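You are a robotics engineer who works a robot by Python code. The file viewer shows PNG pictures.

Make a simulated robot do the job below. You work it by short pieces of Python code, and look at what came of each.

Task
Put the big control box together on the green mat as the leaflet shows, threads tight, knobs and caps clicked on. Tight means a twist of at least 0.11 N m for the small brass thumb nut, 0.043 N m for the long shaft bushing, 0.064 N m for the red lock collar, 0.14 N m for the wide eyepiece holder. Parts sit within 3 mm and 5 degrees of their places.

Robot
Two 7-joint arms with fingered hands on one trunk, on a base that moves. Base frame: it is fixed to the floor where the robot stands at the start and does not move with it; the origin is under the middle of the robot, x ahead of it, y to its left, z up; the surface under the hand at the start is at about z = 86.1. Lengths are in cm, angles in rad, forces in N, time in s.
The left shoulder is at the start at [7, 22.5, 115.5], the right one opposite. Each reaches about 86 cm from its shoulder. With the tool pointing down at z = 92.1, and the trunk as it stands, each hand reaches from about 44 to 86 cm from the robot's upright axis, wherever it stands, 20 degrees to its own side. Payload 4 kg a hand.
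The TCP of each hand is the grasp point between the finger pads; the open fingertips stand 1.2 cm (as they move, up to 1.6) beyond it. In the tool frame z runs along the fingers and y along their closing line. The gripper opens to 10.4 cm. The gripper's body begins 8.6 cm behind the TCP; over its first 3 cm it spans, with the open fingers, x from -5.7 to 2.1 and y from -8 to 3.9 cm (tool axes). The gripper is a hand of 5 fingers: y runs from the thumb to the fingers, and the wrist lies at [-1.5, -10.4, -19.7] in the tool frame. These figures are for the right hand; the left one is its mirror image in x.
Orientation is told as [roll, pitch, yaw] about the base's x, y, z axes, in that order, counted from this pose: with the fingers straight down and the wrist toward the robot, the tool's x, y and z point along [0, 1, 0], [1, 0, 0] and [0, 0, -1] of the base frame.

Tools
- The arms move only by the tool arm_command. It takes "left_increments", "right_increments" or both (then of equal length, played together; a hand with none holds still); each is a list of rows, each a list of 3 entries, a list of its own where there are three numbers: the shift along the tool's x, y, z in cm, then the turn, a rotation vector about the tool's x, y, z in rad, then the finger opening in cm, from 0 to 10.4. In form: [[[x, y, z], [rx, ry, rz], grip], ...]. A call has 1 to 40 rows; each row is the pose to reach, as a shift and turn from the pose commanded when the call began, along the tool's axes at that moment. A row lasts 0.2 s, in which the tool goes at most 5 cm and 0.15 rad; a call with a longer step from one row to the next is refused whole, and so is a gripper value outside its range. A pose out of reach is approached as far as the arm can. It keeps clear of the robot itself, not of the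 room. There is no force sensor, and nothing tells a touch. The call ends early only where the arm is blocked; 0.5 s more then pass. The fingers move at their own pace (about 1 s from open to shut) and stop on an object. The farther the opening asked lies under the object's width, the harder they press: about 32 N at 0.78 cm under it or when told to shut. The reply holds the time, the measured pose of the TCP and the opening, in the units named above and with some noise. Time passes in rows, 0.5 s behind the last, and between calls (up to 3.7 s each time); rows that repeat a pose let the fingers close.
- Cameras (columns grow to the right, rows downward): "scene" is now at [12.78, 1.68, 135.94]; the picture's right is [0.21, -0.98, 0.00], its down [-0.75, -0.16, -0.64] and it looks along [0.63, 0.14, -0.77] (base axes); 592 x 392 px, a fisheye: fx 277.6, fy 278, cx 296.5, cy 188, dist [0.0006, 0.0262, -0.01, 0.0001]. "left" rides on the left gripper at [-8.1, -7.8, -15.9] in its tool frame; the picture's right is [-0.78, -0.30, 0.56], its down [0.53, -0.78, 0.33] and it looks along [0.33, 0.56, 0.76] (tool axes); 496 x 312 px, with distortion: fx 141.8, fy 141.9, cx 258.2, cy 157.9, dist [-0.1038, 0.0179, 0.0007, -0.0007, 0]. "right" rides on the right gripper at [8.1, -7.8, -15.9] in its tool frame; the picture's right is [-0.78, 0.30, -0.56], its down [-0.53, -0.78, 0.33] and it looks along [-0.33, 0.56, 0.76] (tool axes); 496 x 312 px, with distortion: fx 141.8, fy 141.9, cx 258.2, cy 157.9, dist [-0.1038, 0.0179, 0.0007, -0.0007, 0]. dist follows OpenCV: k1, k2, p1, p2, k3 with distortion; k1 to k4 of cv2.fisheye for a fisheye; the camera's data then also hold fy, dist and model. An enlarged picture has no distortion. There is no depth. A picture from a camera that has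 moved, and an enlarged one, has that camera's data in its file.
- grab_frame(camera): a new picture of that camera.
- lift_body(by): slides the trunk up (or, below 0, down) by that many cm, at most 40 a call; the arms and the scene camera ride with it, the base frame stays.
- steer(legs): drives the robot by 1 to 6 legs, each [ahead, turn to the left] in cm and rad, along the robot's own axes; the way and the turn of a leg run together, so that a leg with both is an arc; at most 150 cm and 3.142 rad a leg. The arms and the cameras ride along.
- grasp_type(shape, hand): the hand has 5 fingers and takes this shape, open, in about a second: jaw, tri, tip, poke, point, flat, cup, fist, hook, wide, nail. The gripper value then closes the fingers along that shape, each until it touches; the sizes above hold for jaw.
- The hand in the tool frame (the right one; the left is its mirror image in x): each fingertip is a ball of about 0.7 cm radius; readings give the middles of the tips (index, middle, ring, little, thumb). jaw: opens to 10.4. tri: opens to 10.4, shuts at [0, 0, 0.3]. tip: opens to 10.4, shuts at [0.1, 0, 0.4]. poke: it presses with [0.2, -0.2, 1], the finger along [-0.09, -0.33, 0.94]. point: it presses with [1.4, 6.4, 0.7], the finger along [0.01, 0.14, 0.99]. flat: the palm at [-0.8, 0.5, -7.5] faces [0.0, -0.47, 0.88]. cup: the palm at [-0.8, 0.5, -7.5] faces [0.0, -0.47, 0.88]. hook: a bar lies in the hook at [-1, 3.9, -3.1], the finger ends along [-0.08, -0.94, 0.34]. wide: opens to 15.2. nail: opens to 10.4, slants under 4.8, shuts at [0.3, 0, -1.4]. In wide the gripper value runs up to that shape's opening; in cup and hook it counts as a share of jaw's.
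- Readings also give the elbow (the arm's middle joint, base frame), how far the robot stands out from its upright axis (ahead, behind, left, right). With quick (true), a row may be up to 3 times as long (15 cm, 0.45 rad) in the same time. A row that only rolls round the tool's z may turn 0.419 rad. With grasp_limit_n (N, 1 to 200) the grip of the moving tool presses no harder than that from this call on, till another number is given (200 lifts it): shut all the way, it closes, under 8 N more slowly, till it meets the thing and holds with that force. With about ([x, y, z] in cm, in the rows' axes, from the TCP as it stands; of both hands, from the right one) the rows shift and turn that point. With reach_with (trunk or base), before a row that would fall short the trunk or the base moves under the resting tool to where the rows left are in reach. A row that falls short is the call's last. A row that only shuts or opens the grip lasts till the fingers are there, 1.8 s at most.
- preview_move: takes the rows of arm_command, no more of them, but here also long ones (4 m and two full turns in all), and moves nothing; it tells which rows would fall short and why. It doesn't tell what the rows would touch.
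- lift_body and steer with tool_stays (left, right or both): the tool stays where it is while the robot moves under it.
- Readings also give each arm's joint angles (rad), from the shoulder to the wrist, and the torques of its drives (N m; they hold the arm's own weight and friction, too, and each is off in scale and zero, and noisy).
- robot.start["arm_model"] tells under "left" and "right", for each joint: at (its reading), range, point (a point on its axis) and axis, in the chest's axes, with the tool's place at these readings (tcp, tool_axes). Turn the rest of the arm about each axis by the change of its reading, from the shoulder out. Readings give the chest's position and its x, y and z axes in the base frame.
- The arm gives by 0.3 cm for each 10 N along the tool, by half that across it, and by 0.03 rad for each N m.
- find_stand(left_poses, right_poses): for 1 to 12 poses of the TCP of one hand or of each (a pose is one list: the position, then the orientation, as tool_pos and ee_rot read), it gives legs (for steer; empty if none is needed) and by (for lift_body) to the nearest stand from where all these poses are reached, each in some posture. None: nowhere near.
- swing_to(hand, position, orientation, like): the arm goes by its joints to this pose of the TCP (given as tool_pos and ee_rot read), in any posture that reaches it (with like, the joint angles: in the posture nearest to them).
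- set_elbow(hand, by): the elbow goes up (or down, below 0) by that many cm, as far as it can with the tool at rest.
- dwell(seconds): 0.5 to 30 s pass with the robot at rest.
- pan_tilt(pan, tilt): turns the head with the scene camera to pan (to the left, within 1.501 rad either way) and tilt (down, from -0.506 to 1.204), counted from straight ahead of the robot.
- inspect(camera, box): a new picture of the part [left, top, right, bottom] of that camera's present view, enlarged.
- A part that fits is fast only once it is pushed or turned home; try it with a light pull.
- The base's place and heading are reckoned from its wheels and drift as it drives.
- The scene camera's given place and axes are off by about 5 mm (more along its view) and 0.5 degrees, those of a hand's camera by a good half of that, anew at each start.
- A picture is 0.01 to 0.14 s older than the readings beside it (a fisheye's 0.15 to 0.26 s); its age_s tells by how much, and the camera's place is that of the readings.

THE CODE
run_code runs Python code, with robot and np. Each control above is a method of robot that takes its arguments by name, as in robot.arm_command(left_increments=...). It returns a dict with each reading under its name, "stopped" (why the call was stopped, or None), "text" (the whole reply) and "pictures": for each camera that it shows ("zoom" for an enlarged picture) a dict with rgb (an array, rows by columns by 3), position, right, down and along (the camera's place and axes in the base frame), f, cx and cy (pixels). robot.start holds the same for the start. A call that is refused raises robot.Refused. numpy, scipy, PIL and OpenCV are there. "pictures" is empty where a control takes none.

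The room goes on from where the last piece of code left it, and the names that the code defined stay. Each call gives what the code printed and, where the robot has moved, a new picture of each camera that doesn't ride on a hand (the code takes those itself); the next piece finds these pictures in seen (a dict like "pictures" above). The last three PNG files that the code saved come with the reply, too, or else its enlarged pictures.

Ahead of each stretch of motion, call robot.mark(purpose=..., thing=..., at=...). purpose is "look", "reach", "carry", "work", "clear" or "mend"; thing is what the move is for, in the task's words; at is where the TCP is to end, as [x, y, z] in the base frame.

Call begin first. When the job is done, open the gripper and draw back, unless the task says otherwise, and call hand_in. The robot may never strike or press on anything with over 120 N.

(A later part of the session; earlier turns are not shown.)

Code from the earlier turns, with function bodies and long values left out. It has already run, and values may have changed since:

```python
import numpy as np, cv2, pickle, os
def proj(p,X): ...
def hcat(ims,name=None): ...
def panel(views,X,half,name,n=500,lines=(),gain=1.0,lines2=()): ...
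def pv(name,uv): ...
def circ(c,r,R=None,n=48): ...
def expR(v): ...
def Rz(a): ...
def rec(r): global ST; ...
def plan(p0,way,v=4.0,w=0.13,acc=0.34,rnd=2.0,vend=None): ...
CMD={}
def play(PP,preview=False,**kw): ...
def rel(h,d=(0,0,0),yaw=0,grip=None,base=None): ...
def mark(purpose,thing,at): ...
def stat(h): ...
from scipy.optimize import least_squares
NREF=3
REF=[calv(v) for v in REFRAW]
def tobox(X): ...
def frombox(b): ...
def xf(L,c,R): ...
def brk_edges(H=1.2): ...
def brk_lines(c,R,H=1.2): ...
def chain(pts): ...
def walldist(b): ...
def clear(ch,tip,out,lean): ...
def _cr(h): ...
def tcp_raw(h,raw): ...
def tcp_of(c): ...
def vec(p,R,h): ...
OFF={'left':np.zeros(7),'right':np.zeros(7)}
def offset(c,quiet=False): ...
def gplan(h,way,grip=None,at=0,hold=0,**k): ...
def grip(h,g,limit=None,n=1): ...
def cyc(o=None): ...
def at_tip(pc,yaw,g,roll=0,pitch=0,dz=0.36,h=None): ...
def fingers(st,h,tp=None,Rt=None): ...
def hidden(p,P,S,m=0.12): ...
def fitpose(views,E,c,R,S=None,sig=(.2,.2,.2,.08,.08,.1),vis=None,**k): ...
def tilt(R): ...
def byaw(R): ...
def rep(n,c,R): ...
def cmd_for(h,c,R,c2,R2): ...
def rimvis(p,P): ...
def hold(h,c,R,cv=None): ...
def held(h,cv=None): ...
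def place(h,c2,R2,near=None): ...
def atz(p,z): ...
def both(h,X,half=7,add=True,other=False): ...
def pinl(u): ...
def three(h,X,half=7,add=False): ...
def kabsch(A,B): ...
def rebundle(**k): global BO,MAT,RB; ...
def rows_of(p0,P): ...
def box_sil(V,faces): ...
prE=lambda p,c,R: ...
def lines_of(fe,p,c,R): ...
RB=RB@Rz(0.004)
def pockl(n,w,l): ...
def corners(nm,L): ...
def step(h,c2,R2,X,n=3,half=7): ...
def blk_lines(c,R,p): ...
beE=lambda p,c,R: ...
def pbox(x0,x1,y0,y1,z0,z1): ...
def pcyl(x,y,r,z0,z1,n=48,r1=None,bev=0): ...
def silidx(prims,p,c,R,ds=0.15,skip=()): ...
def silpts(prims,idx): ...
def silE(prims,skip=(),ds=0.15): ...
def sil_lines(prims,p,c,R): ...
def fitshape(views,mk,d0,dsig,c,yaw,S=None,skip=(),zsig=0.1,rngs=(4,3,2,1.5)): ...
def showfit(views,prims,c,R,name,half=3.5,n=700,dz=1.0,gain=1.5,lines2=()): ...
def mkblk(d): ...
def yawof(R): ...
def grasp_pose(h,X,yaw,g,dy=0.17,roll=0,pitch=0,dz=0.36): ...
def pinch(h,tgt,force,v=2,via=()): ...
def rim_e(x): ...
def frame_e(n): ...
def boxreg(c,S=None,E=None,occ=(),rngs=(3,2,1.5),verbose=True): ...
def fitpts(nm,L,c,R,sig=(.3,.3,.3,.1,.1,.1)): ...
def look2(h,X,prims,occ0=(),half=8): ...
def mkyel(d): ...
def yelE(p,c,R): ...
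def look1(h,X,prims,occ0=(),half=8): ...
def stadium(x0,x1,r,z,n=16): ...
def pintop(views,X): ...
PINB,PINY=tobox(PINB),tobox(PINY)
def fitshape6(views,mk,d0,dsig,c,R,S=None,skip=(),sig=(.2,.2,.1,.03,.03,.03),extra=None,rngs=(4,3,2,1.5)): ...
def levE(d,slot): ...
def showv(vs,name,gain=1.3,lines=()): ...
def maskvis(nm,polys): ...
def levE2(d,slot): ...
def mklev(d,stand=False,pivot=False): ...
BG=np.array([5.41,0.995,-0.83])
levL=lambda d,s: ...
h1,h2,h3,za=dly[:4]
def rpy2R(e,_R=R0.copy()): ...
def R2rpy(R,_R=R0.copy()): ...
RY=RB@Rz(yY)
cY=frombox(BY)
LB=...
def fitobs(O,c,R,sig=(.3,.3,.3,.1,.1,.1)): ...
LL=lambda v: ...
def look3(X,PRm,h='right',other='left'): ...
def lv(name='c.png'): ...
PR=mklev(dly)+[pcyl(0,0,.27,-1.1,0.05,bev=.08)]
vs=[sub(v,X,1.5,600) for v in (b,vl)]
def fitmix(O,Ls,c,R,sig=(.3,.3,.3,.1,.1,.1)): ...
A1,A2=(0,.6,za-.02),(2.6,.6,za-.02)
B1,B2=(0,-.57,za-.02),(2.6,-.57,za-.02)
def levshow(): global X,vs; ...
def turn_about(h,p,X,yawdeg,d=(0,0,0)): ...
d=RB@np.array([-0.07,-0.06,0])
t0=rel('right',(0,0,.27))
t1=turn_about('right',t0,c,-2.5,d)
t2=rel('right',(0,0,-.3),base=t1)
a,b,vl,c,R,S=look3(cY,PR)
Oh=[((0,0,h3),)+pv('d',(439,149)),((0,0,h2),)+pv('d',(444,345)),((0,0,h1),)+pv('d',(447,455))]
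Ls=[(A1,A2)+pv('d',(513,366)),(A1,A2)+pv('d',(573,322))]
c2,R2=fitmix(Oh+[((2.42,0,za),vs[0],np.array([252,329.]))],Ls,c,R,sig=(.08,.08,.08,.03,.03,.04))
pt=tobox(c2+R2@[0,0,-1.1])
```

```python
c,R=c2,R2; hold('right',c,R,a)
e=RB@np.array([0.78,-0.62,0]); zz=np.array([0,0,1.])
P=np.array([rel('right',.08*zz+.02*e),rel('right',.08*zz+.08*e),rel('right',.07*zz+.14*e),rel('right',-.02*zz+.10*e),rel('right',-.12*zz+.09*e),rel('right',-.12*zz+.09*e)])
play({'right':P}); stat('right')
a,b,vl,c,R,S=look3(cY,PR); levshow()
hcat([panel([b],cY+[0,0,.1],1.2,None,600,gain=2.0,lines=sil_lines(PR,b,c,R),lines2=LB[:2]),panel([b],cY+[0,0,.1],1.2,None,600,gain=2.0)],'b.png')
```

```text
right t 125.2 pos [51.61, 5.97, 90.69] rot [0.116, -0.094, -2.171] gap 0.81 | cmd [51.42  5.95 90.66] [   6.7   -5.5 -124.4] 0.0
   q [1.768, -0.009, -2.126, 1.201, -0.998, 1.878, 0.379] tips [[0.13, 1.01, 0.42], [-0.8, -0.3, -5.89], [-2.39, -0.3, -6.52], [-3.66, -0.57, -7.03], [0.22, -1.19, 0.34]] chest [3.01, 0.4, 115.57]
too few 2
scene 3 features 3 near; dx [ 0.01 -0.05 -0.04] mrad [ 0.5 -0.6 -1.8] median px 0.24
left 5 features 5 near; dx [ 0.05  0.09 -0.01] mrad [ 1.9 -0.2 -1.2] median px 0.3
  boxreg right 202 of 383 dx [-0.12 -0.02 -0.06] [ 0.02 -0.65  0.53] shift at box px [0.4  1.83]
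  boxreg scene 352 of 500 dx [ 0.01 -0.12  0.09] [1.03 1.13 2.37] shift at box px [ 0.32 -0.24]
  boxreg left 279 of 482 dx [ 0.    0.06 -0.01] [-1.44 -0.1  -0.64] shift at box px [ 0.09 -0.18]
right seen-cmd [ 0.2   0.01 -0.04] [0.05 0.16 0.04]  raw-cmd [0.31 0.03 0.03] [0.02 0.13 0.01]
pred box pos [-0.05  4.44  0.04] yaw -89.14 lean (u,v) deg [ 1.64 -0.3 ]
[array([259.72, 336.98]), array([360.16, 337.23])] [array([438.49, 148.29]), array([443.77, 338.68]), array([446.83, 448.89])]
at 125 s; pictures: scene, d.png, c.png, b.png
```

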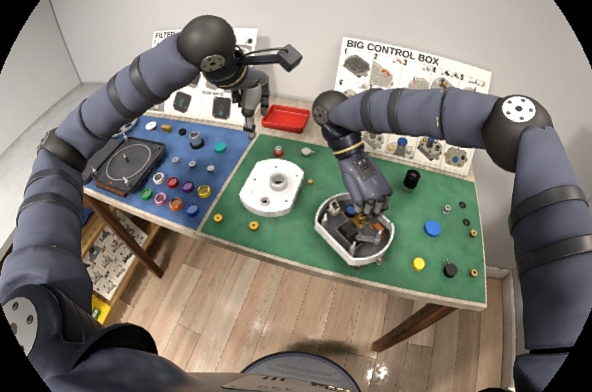

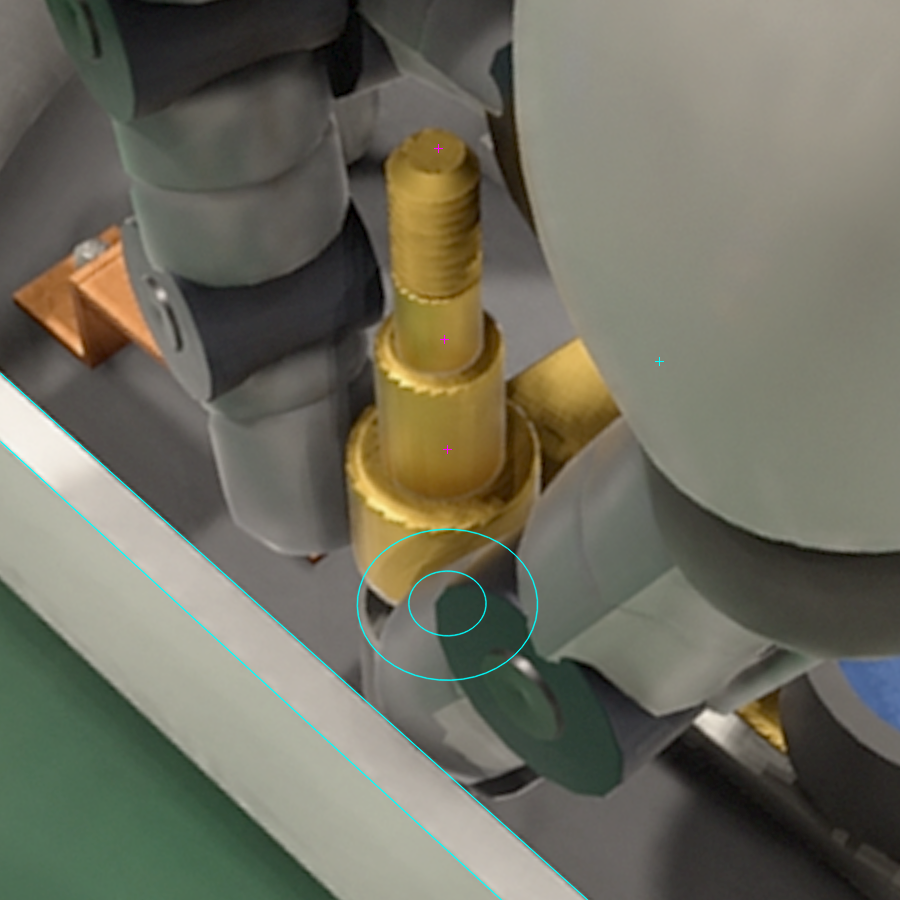

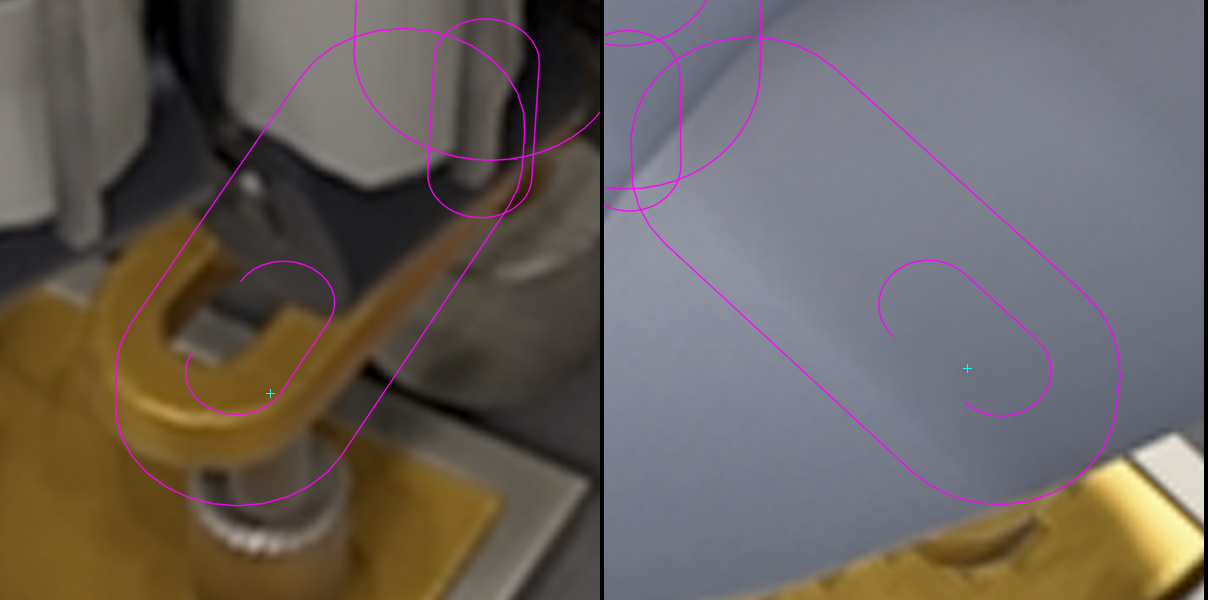

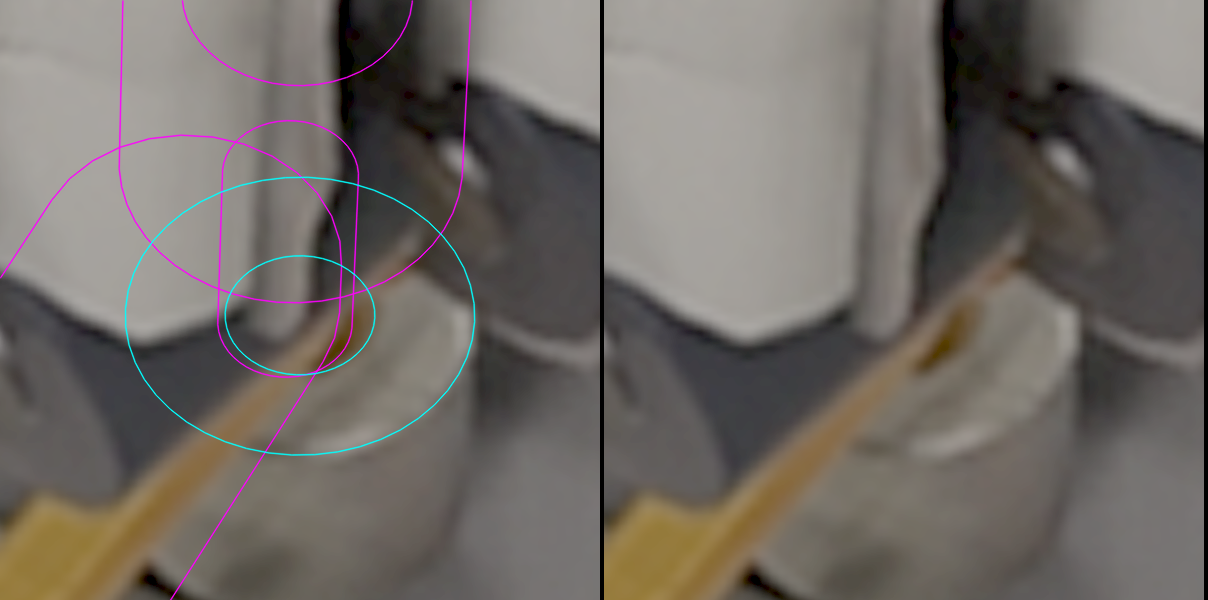

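```python
Oh=[((0,0,h3),)+pv('d',(434,151)),((0,0,h2),)+pv('d',(439,347)),((0,0,h1),)+pv('d',(444,458))]
Ls=[(A1,A2)+pv('d',(507,381)),(A1,A2)+pv('d',(578,339))]
for O in (Oh,Oh+[((2.42,0,za),vs[0],np.array([238,293.]))]):
    c2,R2=fitmix(O,Ls,c,R,sig=(.05,.05,.15,.03,.03,.1)); rep('fit',c2,R2); pt=tobox(c2+R2@[0,0,-1.1]); print('pivot tip',pt,'slot',tobox(c2+R2@[2.42,0,.19]))
```

```text
res mm [-0.   0.1  0.1 -0.2 -0.1 -0.1 -0.3  0.2] sd [0.04 0.03 0.07 0.01 0.01 0.02]
fit box pos [-0.05  4.47 -0.05] yaw -91.98 lean (u,v) deg [ 2.33 -0.91]
pivot tip [-0.09  4.49 -1.15] slot [-0.12  2.05  0.11]
  res mm [-0.   0.1  0.  -0.1 -0.1 -0.1 -0.2  0.2 -0.2  0.3] sd [0.02 0.02 0.02 0.01 0.01 0.01]
fit box pos [-0.12  4.55  0.11] yaw -92.48 lean (u,v) deg [ 1.76 -0.51]
pivot tip [-0.15  4.56 -0.99] slot [-0.21  2.13  0.28]
at 125 s; pictures: none, as the robot has not moved
```

```python
c=frombox([0.03,4.41,0.03]); R=R2; hold('right',c,R,a)
t1=place('right',frombox([0.01,4.41,0.03]),RY,near=-116); print(t1[:3]-CMD['right'][:3],np.degrees(t1[3:6]))
t2=rel('right',(0,0,-.38),base=t1)
play({'right':np.array([t1,t1*.6+t2*.4,t2,t2,t2])}); stat('right')
a,b,vl,c,R,S=look3(cY,PR); levshow()
```

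```text
[0.03 0.04 0.  ] [   6.46   -7.37 -121.03]
right t 126.3 pos [51.58, 6.02, 90.4] rot [0.116, -0.125, -2.11] gap 0.81 | cmd [51.45  5.99 90.28] [   6.5   -7.4 -121. ] 0.0
   q [1.758, -0.031, -2.136, 1.185, -1.023, 1.902, 0.326] tips [[0.24, 0.87, 0.4], [-0.8, -0.3, -5.89], [-2.39, -0.3, -6.52], [-3.66, -0.57, -7.03], [0.16, -1.27, 0.33]] chest [3.01, 0.41, 115.58]
too few 2
scene 3 features 3 near; dx [ 0.02 -0.05 -0.07] mrad [ 0.4 -0.7 -1.7] median px 0.28
left 5 features 5 near; dx [ 0.06  0.09 -0.01] mrad [ 1.8 -0.1 -1.2] median px 0.3
  boxreg right 187 of 383 dx [-0.16 -0.01 -0.06] [ 1.43 -0.02  1.61] shift at box px [-1.01  3.4 ]
  boxreg scene 337 of 495 dx [ 0.01 -0.12  0.1 ] [1.05 1.1  2.18] shift at box px [ 0.27 -0.25]
  boxreg left 269 of 479 dx [-0.    0.05 -0.02] [-1.   -0.26 -0.52] shift at box px [ 0.12 -0.29]
right seen-cmd [ 0.2  -0.05  0.04] [0.19 0.26 0.12]  raw-cmd [ 0.35 -0.04  0.1 ] [0.24 0.19 0.02]
pred box pos [ 0.06  4.44 -0.28] yaw -88.99 lean (u,v) deg [ 0.09 -0.15]
[array([259.27, 336.81]), array([359.79, 337.42])] [array([450.21, 148.32]), array([449.87, 340.4 ]), array([449.67, 451.73])]
at 126 s; pictures: scene, d.png, c.png
```

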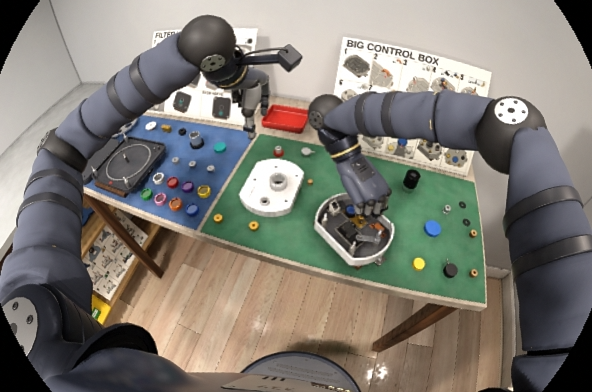

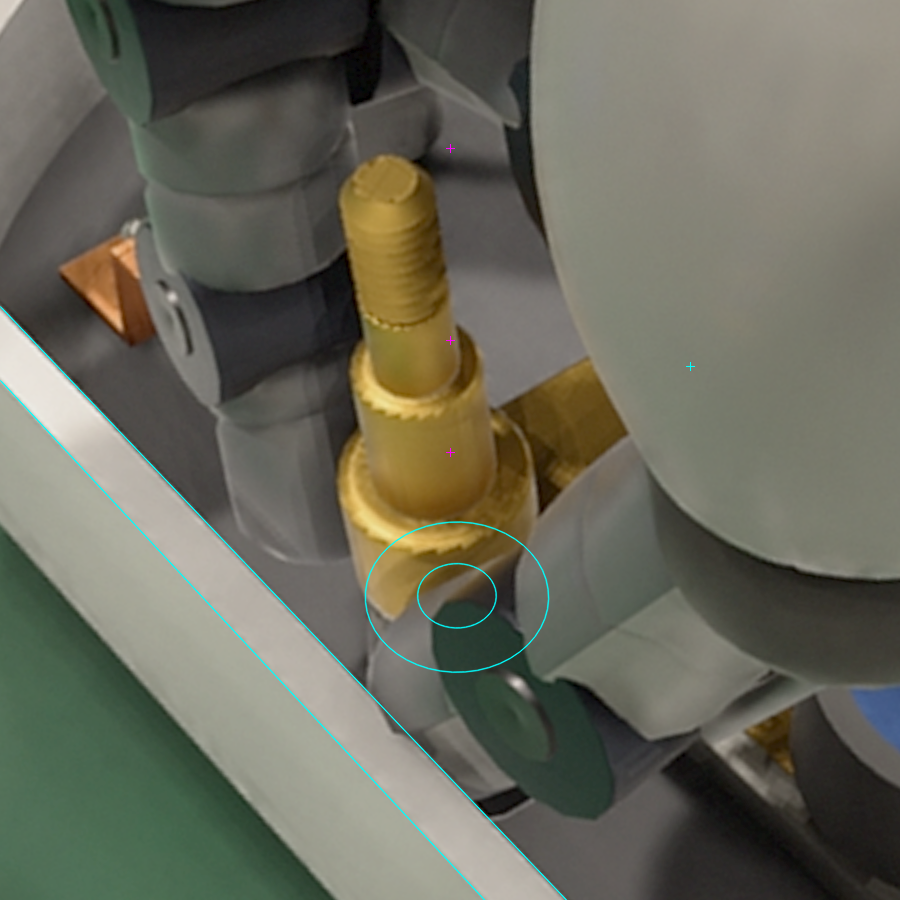

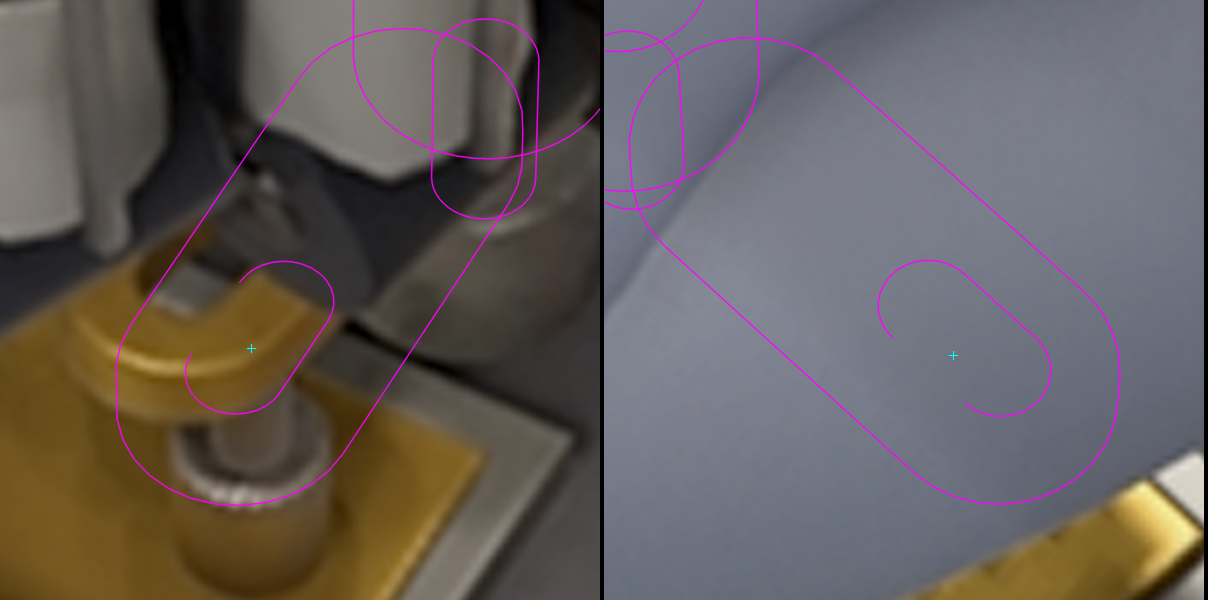

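```python
Oh=[((0,0,h3),)+pv('d',(386,179)),((0,0,h2),)+pv('d',(418,372)),((0,0,h1),)+pv('d',(437,484))]
Ls=[(A1,A2)+pv('d',(503,405)),(A1,A2)+pv('d',(588,358))]
c2,R2=fitmix(Oh+[((2.66,0,za),vs[0],np.array([188,279.]))],Ls,c,R,sig=(.2,.2,.3,.15,.15,.15)); rep('fit',c2,R2); pt=tobox(c2+R2@[0,0,-1.1]); print('pivot tip',pt,'slot',tobox(c2+R2@[2.42,0,.19]))
tp,Rt=tcp_of(a); tb=[tp+Rt@np.array(t) for t in np.array(ST['right_fingertips'])[[0,4]]]; print('tips in lever frame',[R2.T@(t-c2) for t in tb],[tobox(t) for t in tb])
cc,RR_=c,R; c,R=c2,R2; lv(); c,R=cc,RR_
hcat([panel([b],cY+[0,0,.1],1.2,None,600,gain=2.0,lines=sil_lines(PR,b,c2,R2),lines2=LB[:2]),panel([b],cY+[0,0,.1],1.2,None,600,gain=2.0)],'b.png')
```

```text
res mm [ 0.   0.3 -0.  -0.2 -0.1 -0.5  0.3 -0.1 -0.6 -0. ] sd [0.03 0.03 0.02 0.01 0.01 0.01]
fit box pos [-0.14  4.58 -0.21] yaw -92.7 lean (u,v) deg [2.62 5.01]
pivot tip [-0.19  4.48 -1.3 ] slot [-0.25  2.19  0.2 ]
tips in lever frame [array([-0.27,  1.15,  0.22]), array([-0.31, -0.97, -0.07])] [array([ 1.03,  4.81, -0.06]), array([-1.1 ,  4.93, -0.26])]
at 126 s; pictures: c.png, b.png
```

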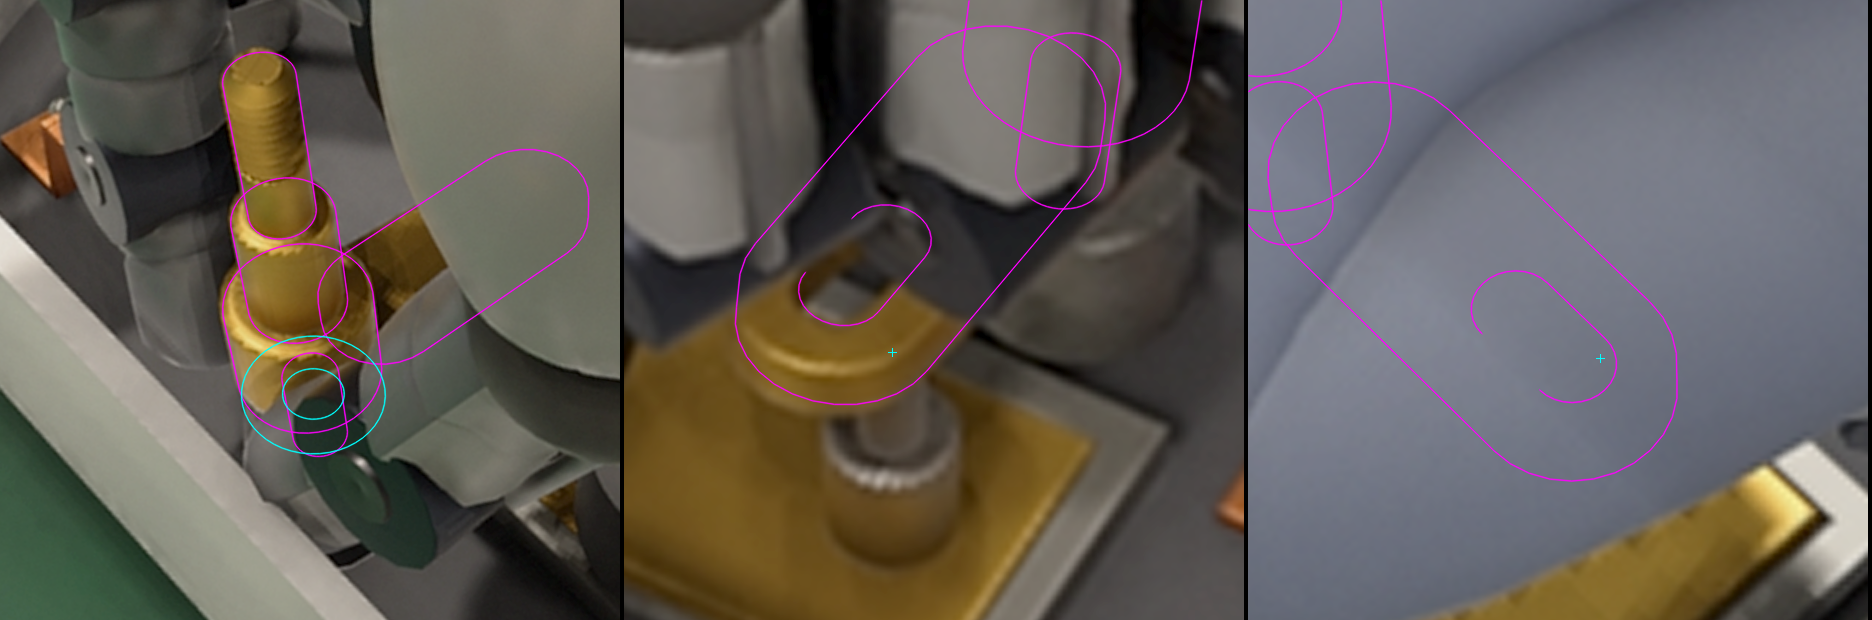

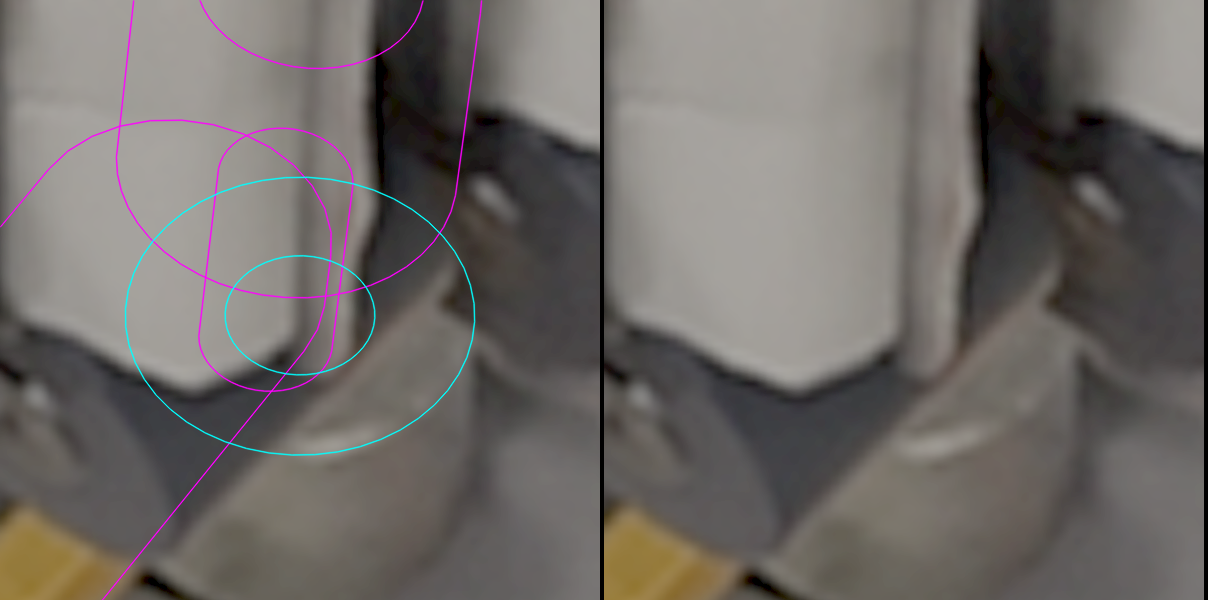

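```python
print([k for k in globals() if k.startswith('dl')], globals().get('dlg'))
def fit2(O,Ls,c,R,dz):
    sig=np.array([.3,.3,.4,.15,.15,.15,.15])
    def f(x):
        Rr=expR(x[3:6])@R; cc=c+x[:3]
        def F(m):
            m=np.array(m,float)
            if m[2]<.6: m[2]+=dz+x[6]
            return cc+Rr@m
        r=[]
        for m,v,q in O: r+=list((proj(v,F(m))-q)/v['f']*np.linalg.norm(c-v['position'])/0.02)
        for m1,m2,v,q in Ls:
            p1,p2=proj(v,F(m1)),proj(v,F(m2)); d=(p2-p1)/np.linalg.norm(p2-p1); e=q-p1
            r.append((d[0]*e[1]-d[1]*e[0])/v['f']*np.linalg.norm(c-v['position'])/0.03)
        p=cc+Rr[:,2]*(cY[2]-cc[2])/Rr[2,2]; r+=list((p-cY)[:2]/.04)
        return np.r_[r,x/sig]
    s=least_squares(f,np.zeros(7),x_scale=sig); print('  res',s.fun[:-7].round(1),'arm dz',dz+s.x[6])
    return c+s.x[:3],expR(s.x[3:6])@R,dz+s.x[6]
c3,R3,dz=fit2(Oh+[((2.66,0,za),vs[0],np.array([188,279.]))],Ls,c2,R2,.12); rep('fit',c3,R3); print('slot top',tobox(c3+R3@[2.42,0,za+dz]))
cG=frombox(BG)
panel([b,vl],cG+[0,0,2.0],2.6,'b.png',800,gain=1.4,lines=[circ(cG+[0,0,z],r) for z,r in ((0,.7),(1.17,.68),(2.38,.45),(4.2,.2))]);
```

```text
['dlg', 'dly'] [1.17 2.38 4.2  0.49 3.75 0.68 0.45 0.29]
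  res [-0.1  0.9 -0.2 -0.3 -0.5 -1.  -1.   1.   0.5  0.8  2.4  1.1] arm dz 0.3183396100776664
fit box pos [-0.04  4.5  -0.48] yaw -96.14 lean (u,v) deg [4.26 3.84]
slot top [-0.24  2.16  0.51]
at 126 s; pictures: b.png
```

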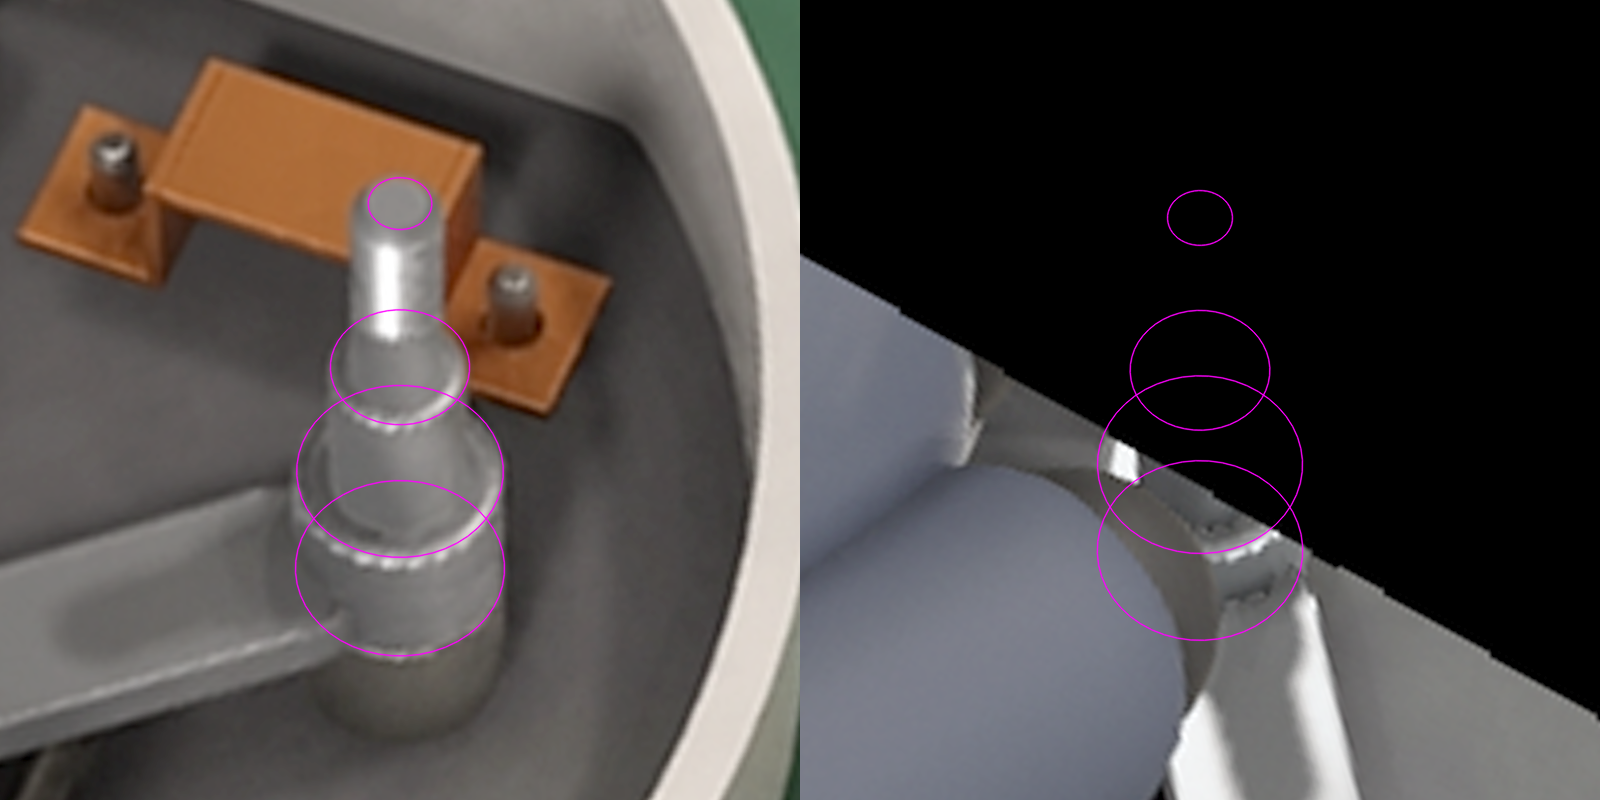

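```python
hold('right',c2,R2,a)
t0=rel('right',(0,0,.14)); t1=turn_about('right',t0,cY,8.0,RB@np.array([-.03,-.05,0]))
mark('work','brass lever',t1)
play({'right':np.array([t0*.5+t1*.5+np.r_[0,0,.0,0,0,0,0],t1,t1,t1])}); stat('right')
a,b,vl,c,R,S=look3(cY,PR); levshow()
```

```text
right t 127.2 pos [51.66, 6.1, 90.34] rot [0.116, -0.131, -1.973] gap 0.8 | cmd [51.44  6.06 90.42] [   6.5   -7.4 -113. ] 0.0
   q [1.747, -0.026, -2.098, 1.236, -1.126, 1.923, 0.258] tips [[0.24, 0.87, 0.4], [-0.8, -0.3, -5.89], [-2.39, -0.3, -6.52], [-3.66, -0.57, -7.03], [0.29, -1.21, 0.29]] chest [3.03, 0.39, 115.61]
too few 2
scene 3 features 3 near; dx [ 0.04 -0.06 -0.05] mrad [ 0.4 -1.1 -1.5] median px 0.26
left 5 features 5 near; dx [ 0.06  0.08 -0.01] mrad [ 1.7 -0.1 -1.2] median px 0.3
  boxreg right 206 of 413 dx [-0.2  -0.03 -0.04] [-0.66 -0.51  0.29] shift at box px [-0.99  5.27]
  boxreg scene 336 of 501 dx [-0.   -0.1   0.12] [1.02 1.15 1.76] shift at box px [ 0.28 -0.21]
  boxreg left 259 of 479 dx [ 0.01  0.03 -0.02] [-0.66  0.24 -0.49] shift at box px [ 0.09 -0.41]
right seen-cmd [ 0.26 -0.09 -0.08] [ 0.11 -0.05 -0.05]  raw-cmd [ 0.45 -0.05 -0.04] [ 0.06 -0.03 -0.06]
pred box pos [-0.18  4.58 -0.19] yaw -84.9 lean (u,v) deg [1.6 5.4]
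[array([267.5 , 331.53]), array([361.17, 327.27])] [array([384.94, 164.87]), array([415.98, 349.42]), array([433.89, 455.89])]
at 127 s; pictures: scene, d.png, c.png
```

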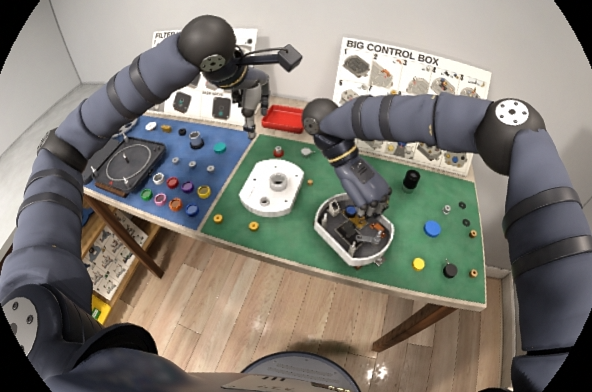

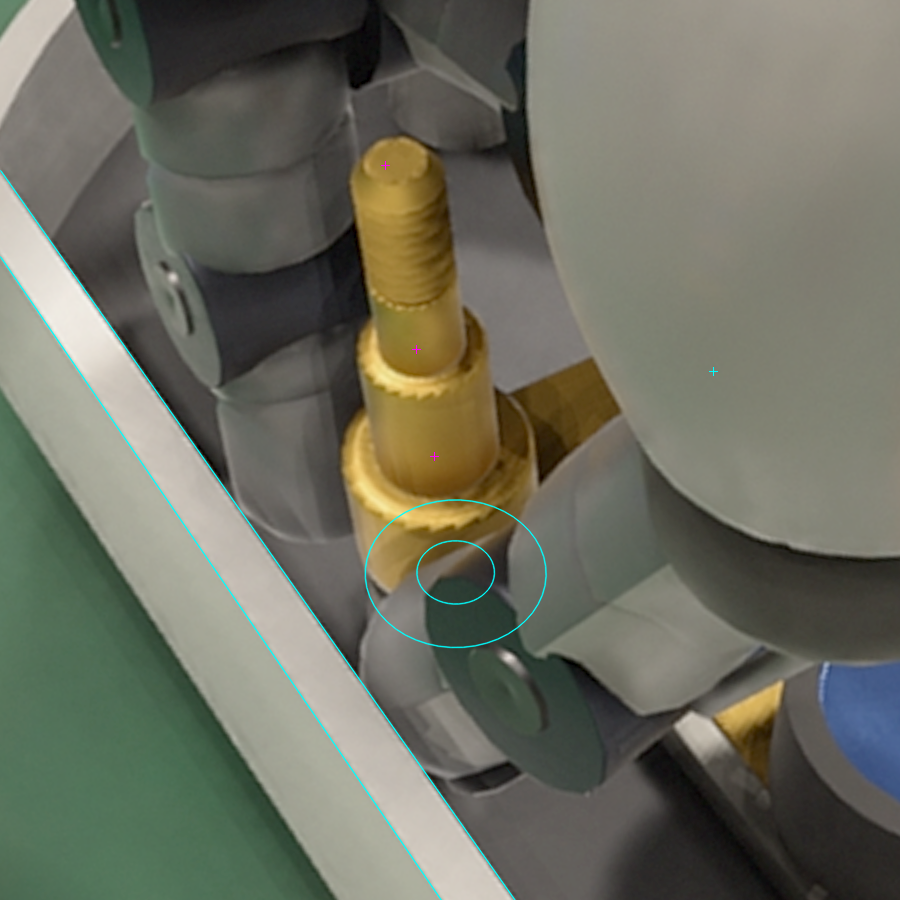

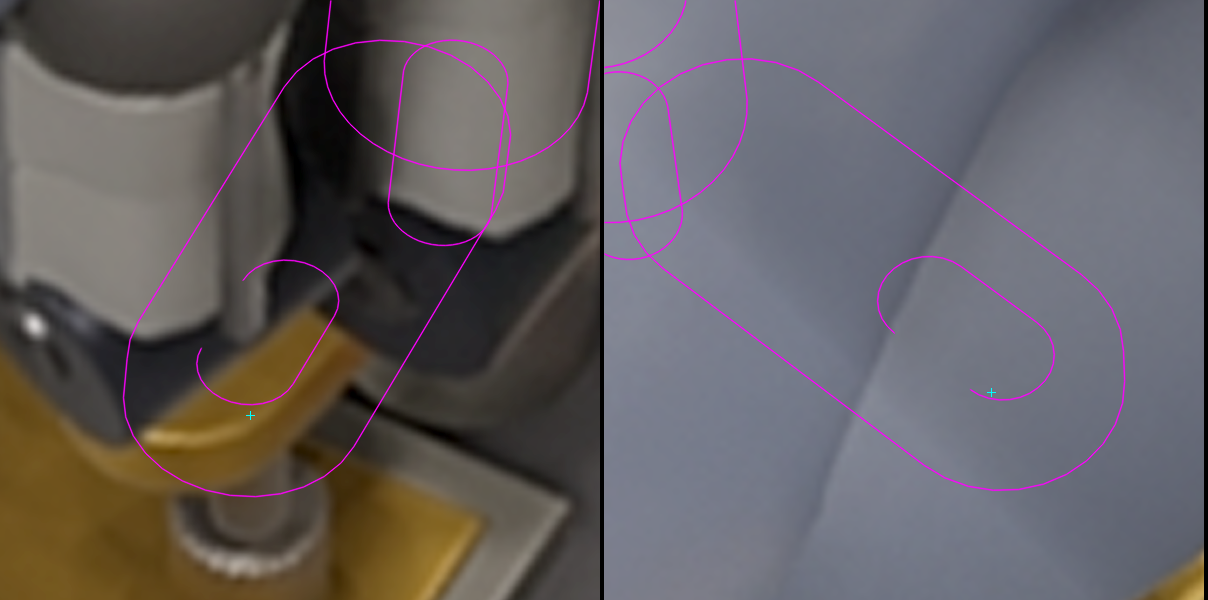

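```python
OFF['right']=np.array([.2,-.06,-.08,0,0,0,0])
Xh=frombox([0.03,4.43,0.45])
g=grasp_pose('right',Xh,-119,2.0,roll=8); print(g[:3]-CMD['right'][:3])
mark('mend','brass lever',g)
p=CMD['right'].copy(); p[6]=2.0
P=np.vstack([p,plan(p,[g],v=1.0,w=.08),g,g])
play({'right':P}); stat('right')
a,b,vl,c,R,S=look3(cY,PR); c,R=c2,R2; levshow()
```

```text
[-0.3  -0.02  0.57]
right t 130.0 pos [51.14, 5.98, 91.03] rot [0.142, 0.0, -2.077] gap 1.76 | cmd [51.14  6.04 91.  ] [   8.    0. -119.] 2.0
   q [1.789, 0.056, -2.061, 1.363, -1.11, 1.812, 0.417] tips [[0.03, 1.74, 0.4], [-0.91, -0.4, -4.69], [-2.5, -0.63, -5.69], [-3.77, -0.87, -6.24], [0.07, -1.9, 0.3]] chest [2.99, 0.4, 115.61]
too few 2
too few 2
left 5 features 5 near; dx [ 0.06  0.11 -0.01] mrad [ 1.4  0.2 -1.2] median px 0.31
  boxreg right 221 of 399 dx [-0.1   0.03  0.02] [0.04 0.22 1.35] shift at box px [-1.54  4.07]
  boxreg scene 326 of 502 dx [ 0.05 -0.19  0.04] [1.65 0.79 0.49] shift at box px [-2.77  0.47]
  boxreg left 264 of 485 dx [-0.    0.04 -0.02] [-0.69 -0.29 -0.54] shift at box px [ 0.1  -0.41]
right seen-cmd [ 0.07 -0.07 -0.07] [0.06 0.02 0.08]  raw-cmd [ 0.16 -0.09 -0.09] [0.07 0.03 0.01]
pred box pos [-0.03  4.17  0.44] yaw -90.09 lean (u,v) deg [9.41 3.29]
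[array([257.45, 327.38]), array([352.94, 335.28])] [array([383.31, 226.57]), array([415.43, 372.26]), array([433.71, 455.2 ])]
at 130 s; pictures: scene, d.png, c.png
```

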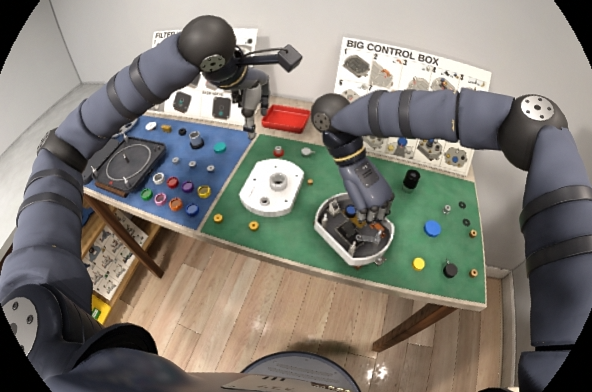

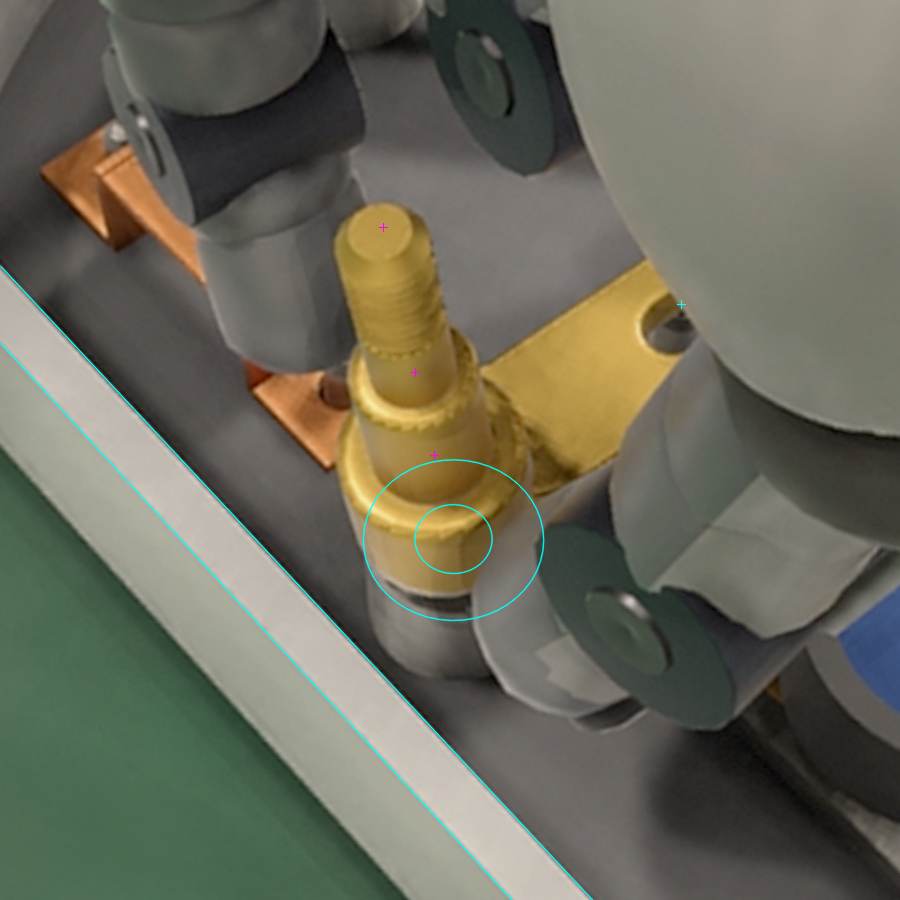

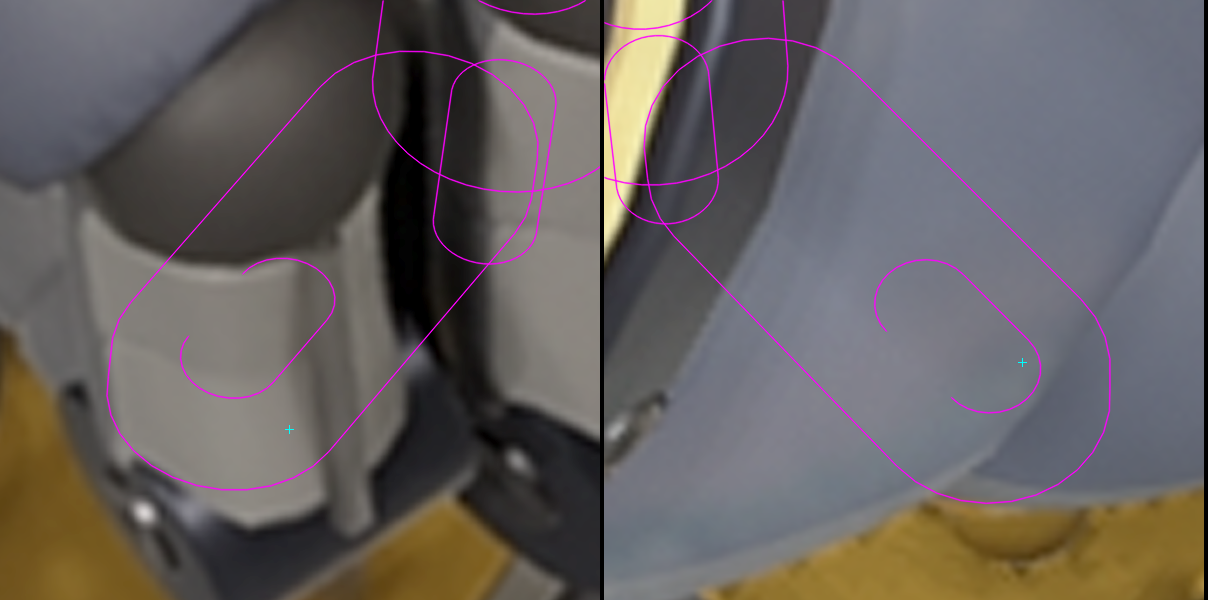

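```python
Oh=[((0,0,h3),)+pv('d',(380,231)),((0,0,h2),)+pv('d',(411,378)),((0,0,h1),)+pv('d',(435,463))]
Ls=[(A1,A2)+pv('d',(485,366)),(A1,A2)+pv('d',(645,262)),(B1,B2)+pv('d',(545,492)),(B1,B2)+pv('d',(610,460))]
c3,R3,dz=fit2(Oh+[((2.17,0,za),)+pv('d',(671,322))],Ls,c3,R3,.2); rep('fit',c3,R3); print('slot top',tobox(c3+R3@[2.42,0,za+dz]))
PB=[pcyl(0,0,.68,dz,h1),pcyl(0,0,.45,h1,h2),pcyl(0,0,.29,h2,h3,bev=.1),np.vstack([stadium(0.9,2.66,.6,za+dz-.3),stadium(0.9,2.66,.6,za+dz)])]
hcat([panel([a],frombox(PINY),1.0,None,700,gain=1.6,lines2=[circ(frombox(PINY),.19)]),panel([a],c3+R3@[1,0,1.2],2.6,None,700,gain=1.4,lines=sil_lines(PB,a,c3,R3)+[stadium(2.17,2.67,.25,za+dz)@R3.T+c3])],'b.png')
```

```text
res [-0.5  0.3  1.2 -0.2 -0.2 -0.7  0.   1.  -0.4  0.4 -0.6  2.   0.5  0.4] arm dz 0.35325865111203925
fit box pos [-0.    4.43 -0.71] yaw -95.49 lean (u,v) deg [4.24 4.76]
slot top [-0.17  2.1   0.34]
at 130 s; pictures: b.png
```

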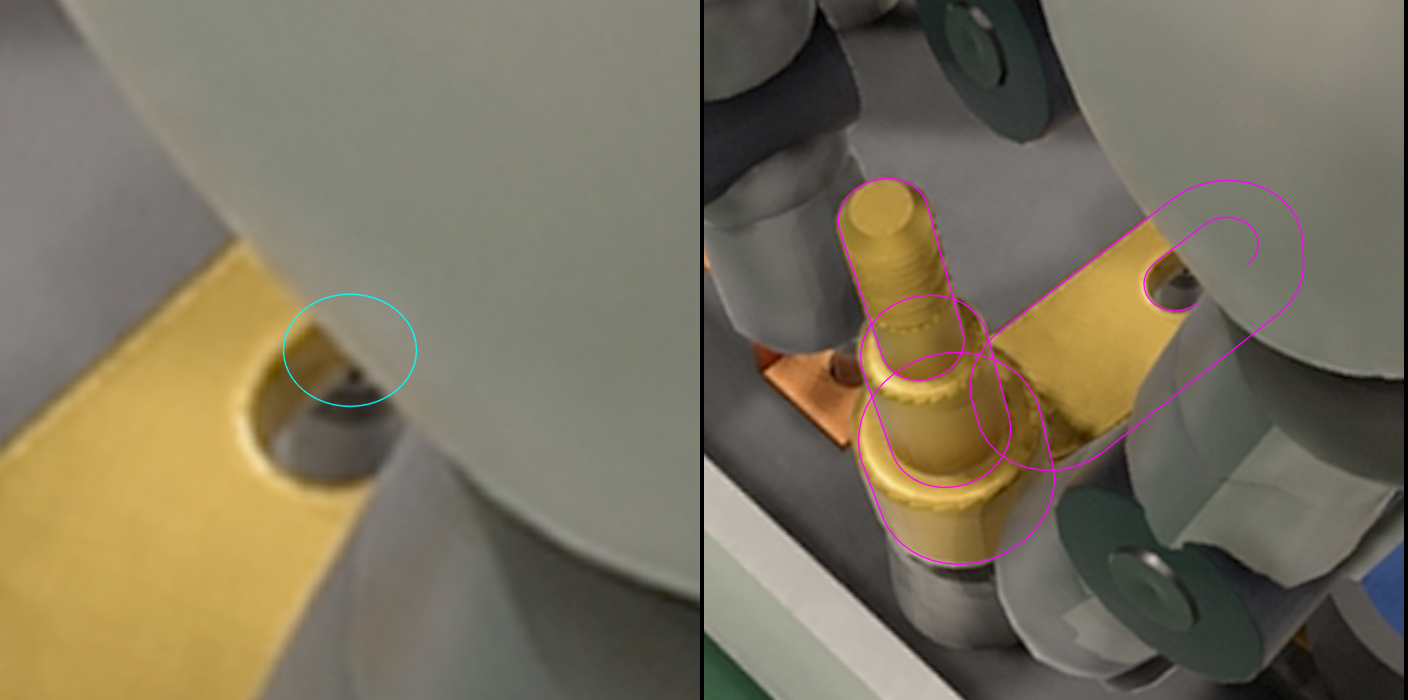

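```python
dlb=np.array([.82,2.03,3.85,.49,2.66,.68,.45,.29]); PR=mklev(dlb)+[pcyl(0,0,.27,-1.12,0.05,bev=.08)]
h1,h2,h3,za=dlb[:4]; c=c3+R3@[0,0,.35]; R=R3
g=grasp_pose('right',frombox([0.03,4.47,0.2]),-119,2.0,roll=8); print(g[:3]-CMD['right'][:3])
P=np.array([g,g,g]); P[-1,6]=0
play({'right':P},grasp_limit_n=6); stat('right')
hold('right',c,R)
t0=rel('right',(0,0,.22)); t1=turn_about('right',t0,cY,7.0,RB@np.array([-.02,-.05,0]))
mark('work','brass lever',t1)
play({'right':np.array([t0,t1,t1,t1])}); stat('right')
a,b,vl,c,R,S=look3(cY,PR); levshow()
```

```text
[ 0.17 -0.01 -0.26]
right t 131.4 pos [51.26, 6.1, 90.8] rot [0.142, 0.0, -2.077] gap 0.75 | cmd [51.31  6.03 90.73] [   7.9   -0.  -119.1] 0.0
   q [1.784, 0.054, -2.065, 1.354, -1.115, 1.81, 0.41] tips [[0.08, 0.99, 0.34], [-0.94, -0.42, -4.87], [-2.48, -0.7, -5.81], [-3.76, -0.76, -6.41], [0.01, -1.43, 0.32]] chest [3.01, 0.41, 115.61]
right t 132.7 pos [51.34, 6.04, 91.01] rot [0.139, 0.0, -1.955] gap 0.73 | cmd [51.29  6.06 90.95] [   7.9   -0.  -112.1] 0.0
   q [1.799, 0.054, -2.063, 1.401, -1.164, 1.808, 0.339] tips [[0.08, 0.99, 0.34], [-0.94, -0.15, -5.76], [-2.51, -0.55, -6.49], [-3.7, -0.64, -6.98], [0.01, -1.43, 0.32]] chest [3.0, 0.4, 115.61]
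too few 2
too few 2
left 5 features 5 near; dx [ 0.06  0.1  -0.01] mrad [ 1.6  0.2 -1.2] median px 0.3
  boxreg right 238 of 411 dx [-0.27  0.05 -0.06] [-1.43  0.16  1.55] shift at box px [-3.29  8.25]
  boxreg scene 334 of 500 dx [ 0.05 -0.15  0.01] [1.24 0.36 0.45] shift at box px [-2.35  0.76]
  boxreg left 256 of 482 dx [-0.01  0.04 -0.02] [-0.82 -0.51 -0.51] shift at box px [ 0.12 -0.4 ]
right seen-cmd [ 0.07 -0.05  0.02] [ 0.03 -0.02  0.05]  raw-cmd [ 0.33 -0.06  0.07] [ 0.01  0.06 -0.04]
pred box pos [-0.02  4.4  -0.06] yaw -88.52 lean (u,v) deg [3.59 5.26]
[array([263.76, 330.34]), array([359.02, 329.67])] [array([380.97, 238.36]), array([416.51, 389.54]), array([436.9 , 476.27])]
at 133 s; pictures: scene, d.png, c.png
```

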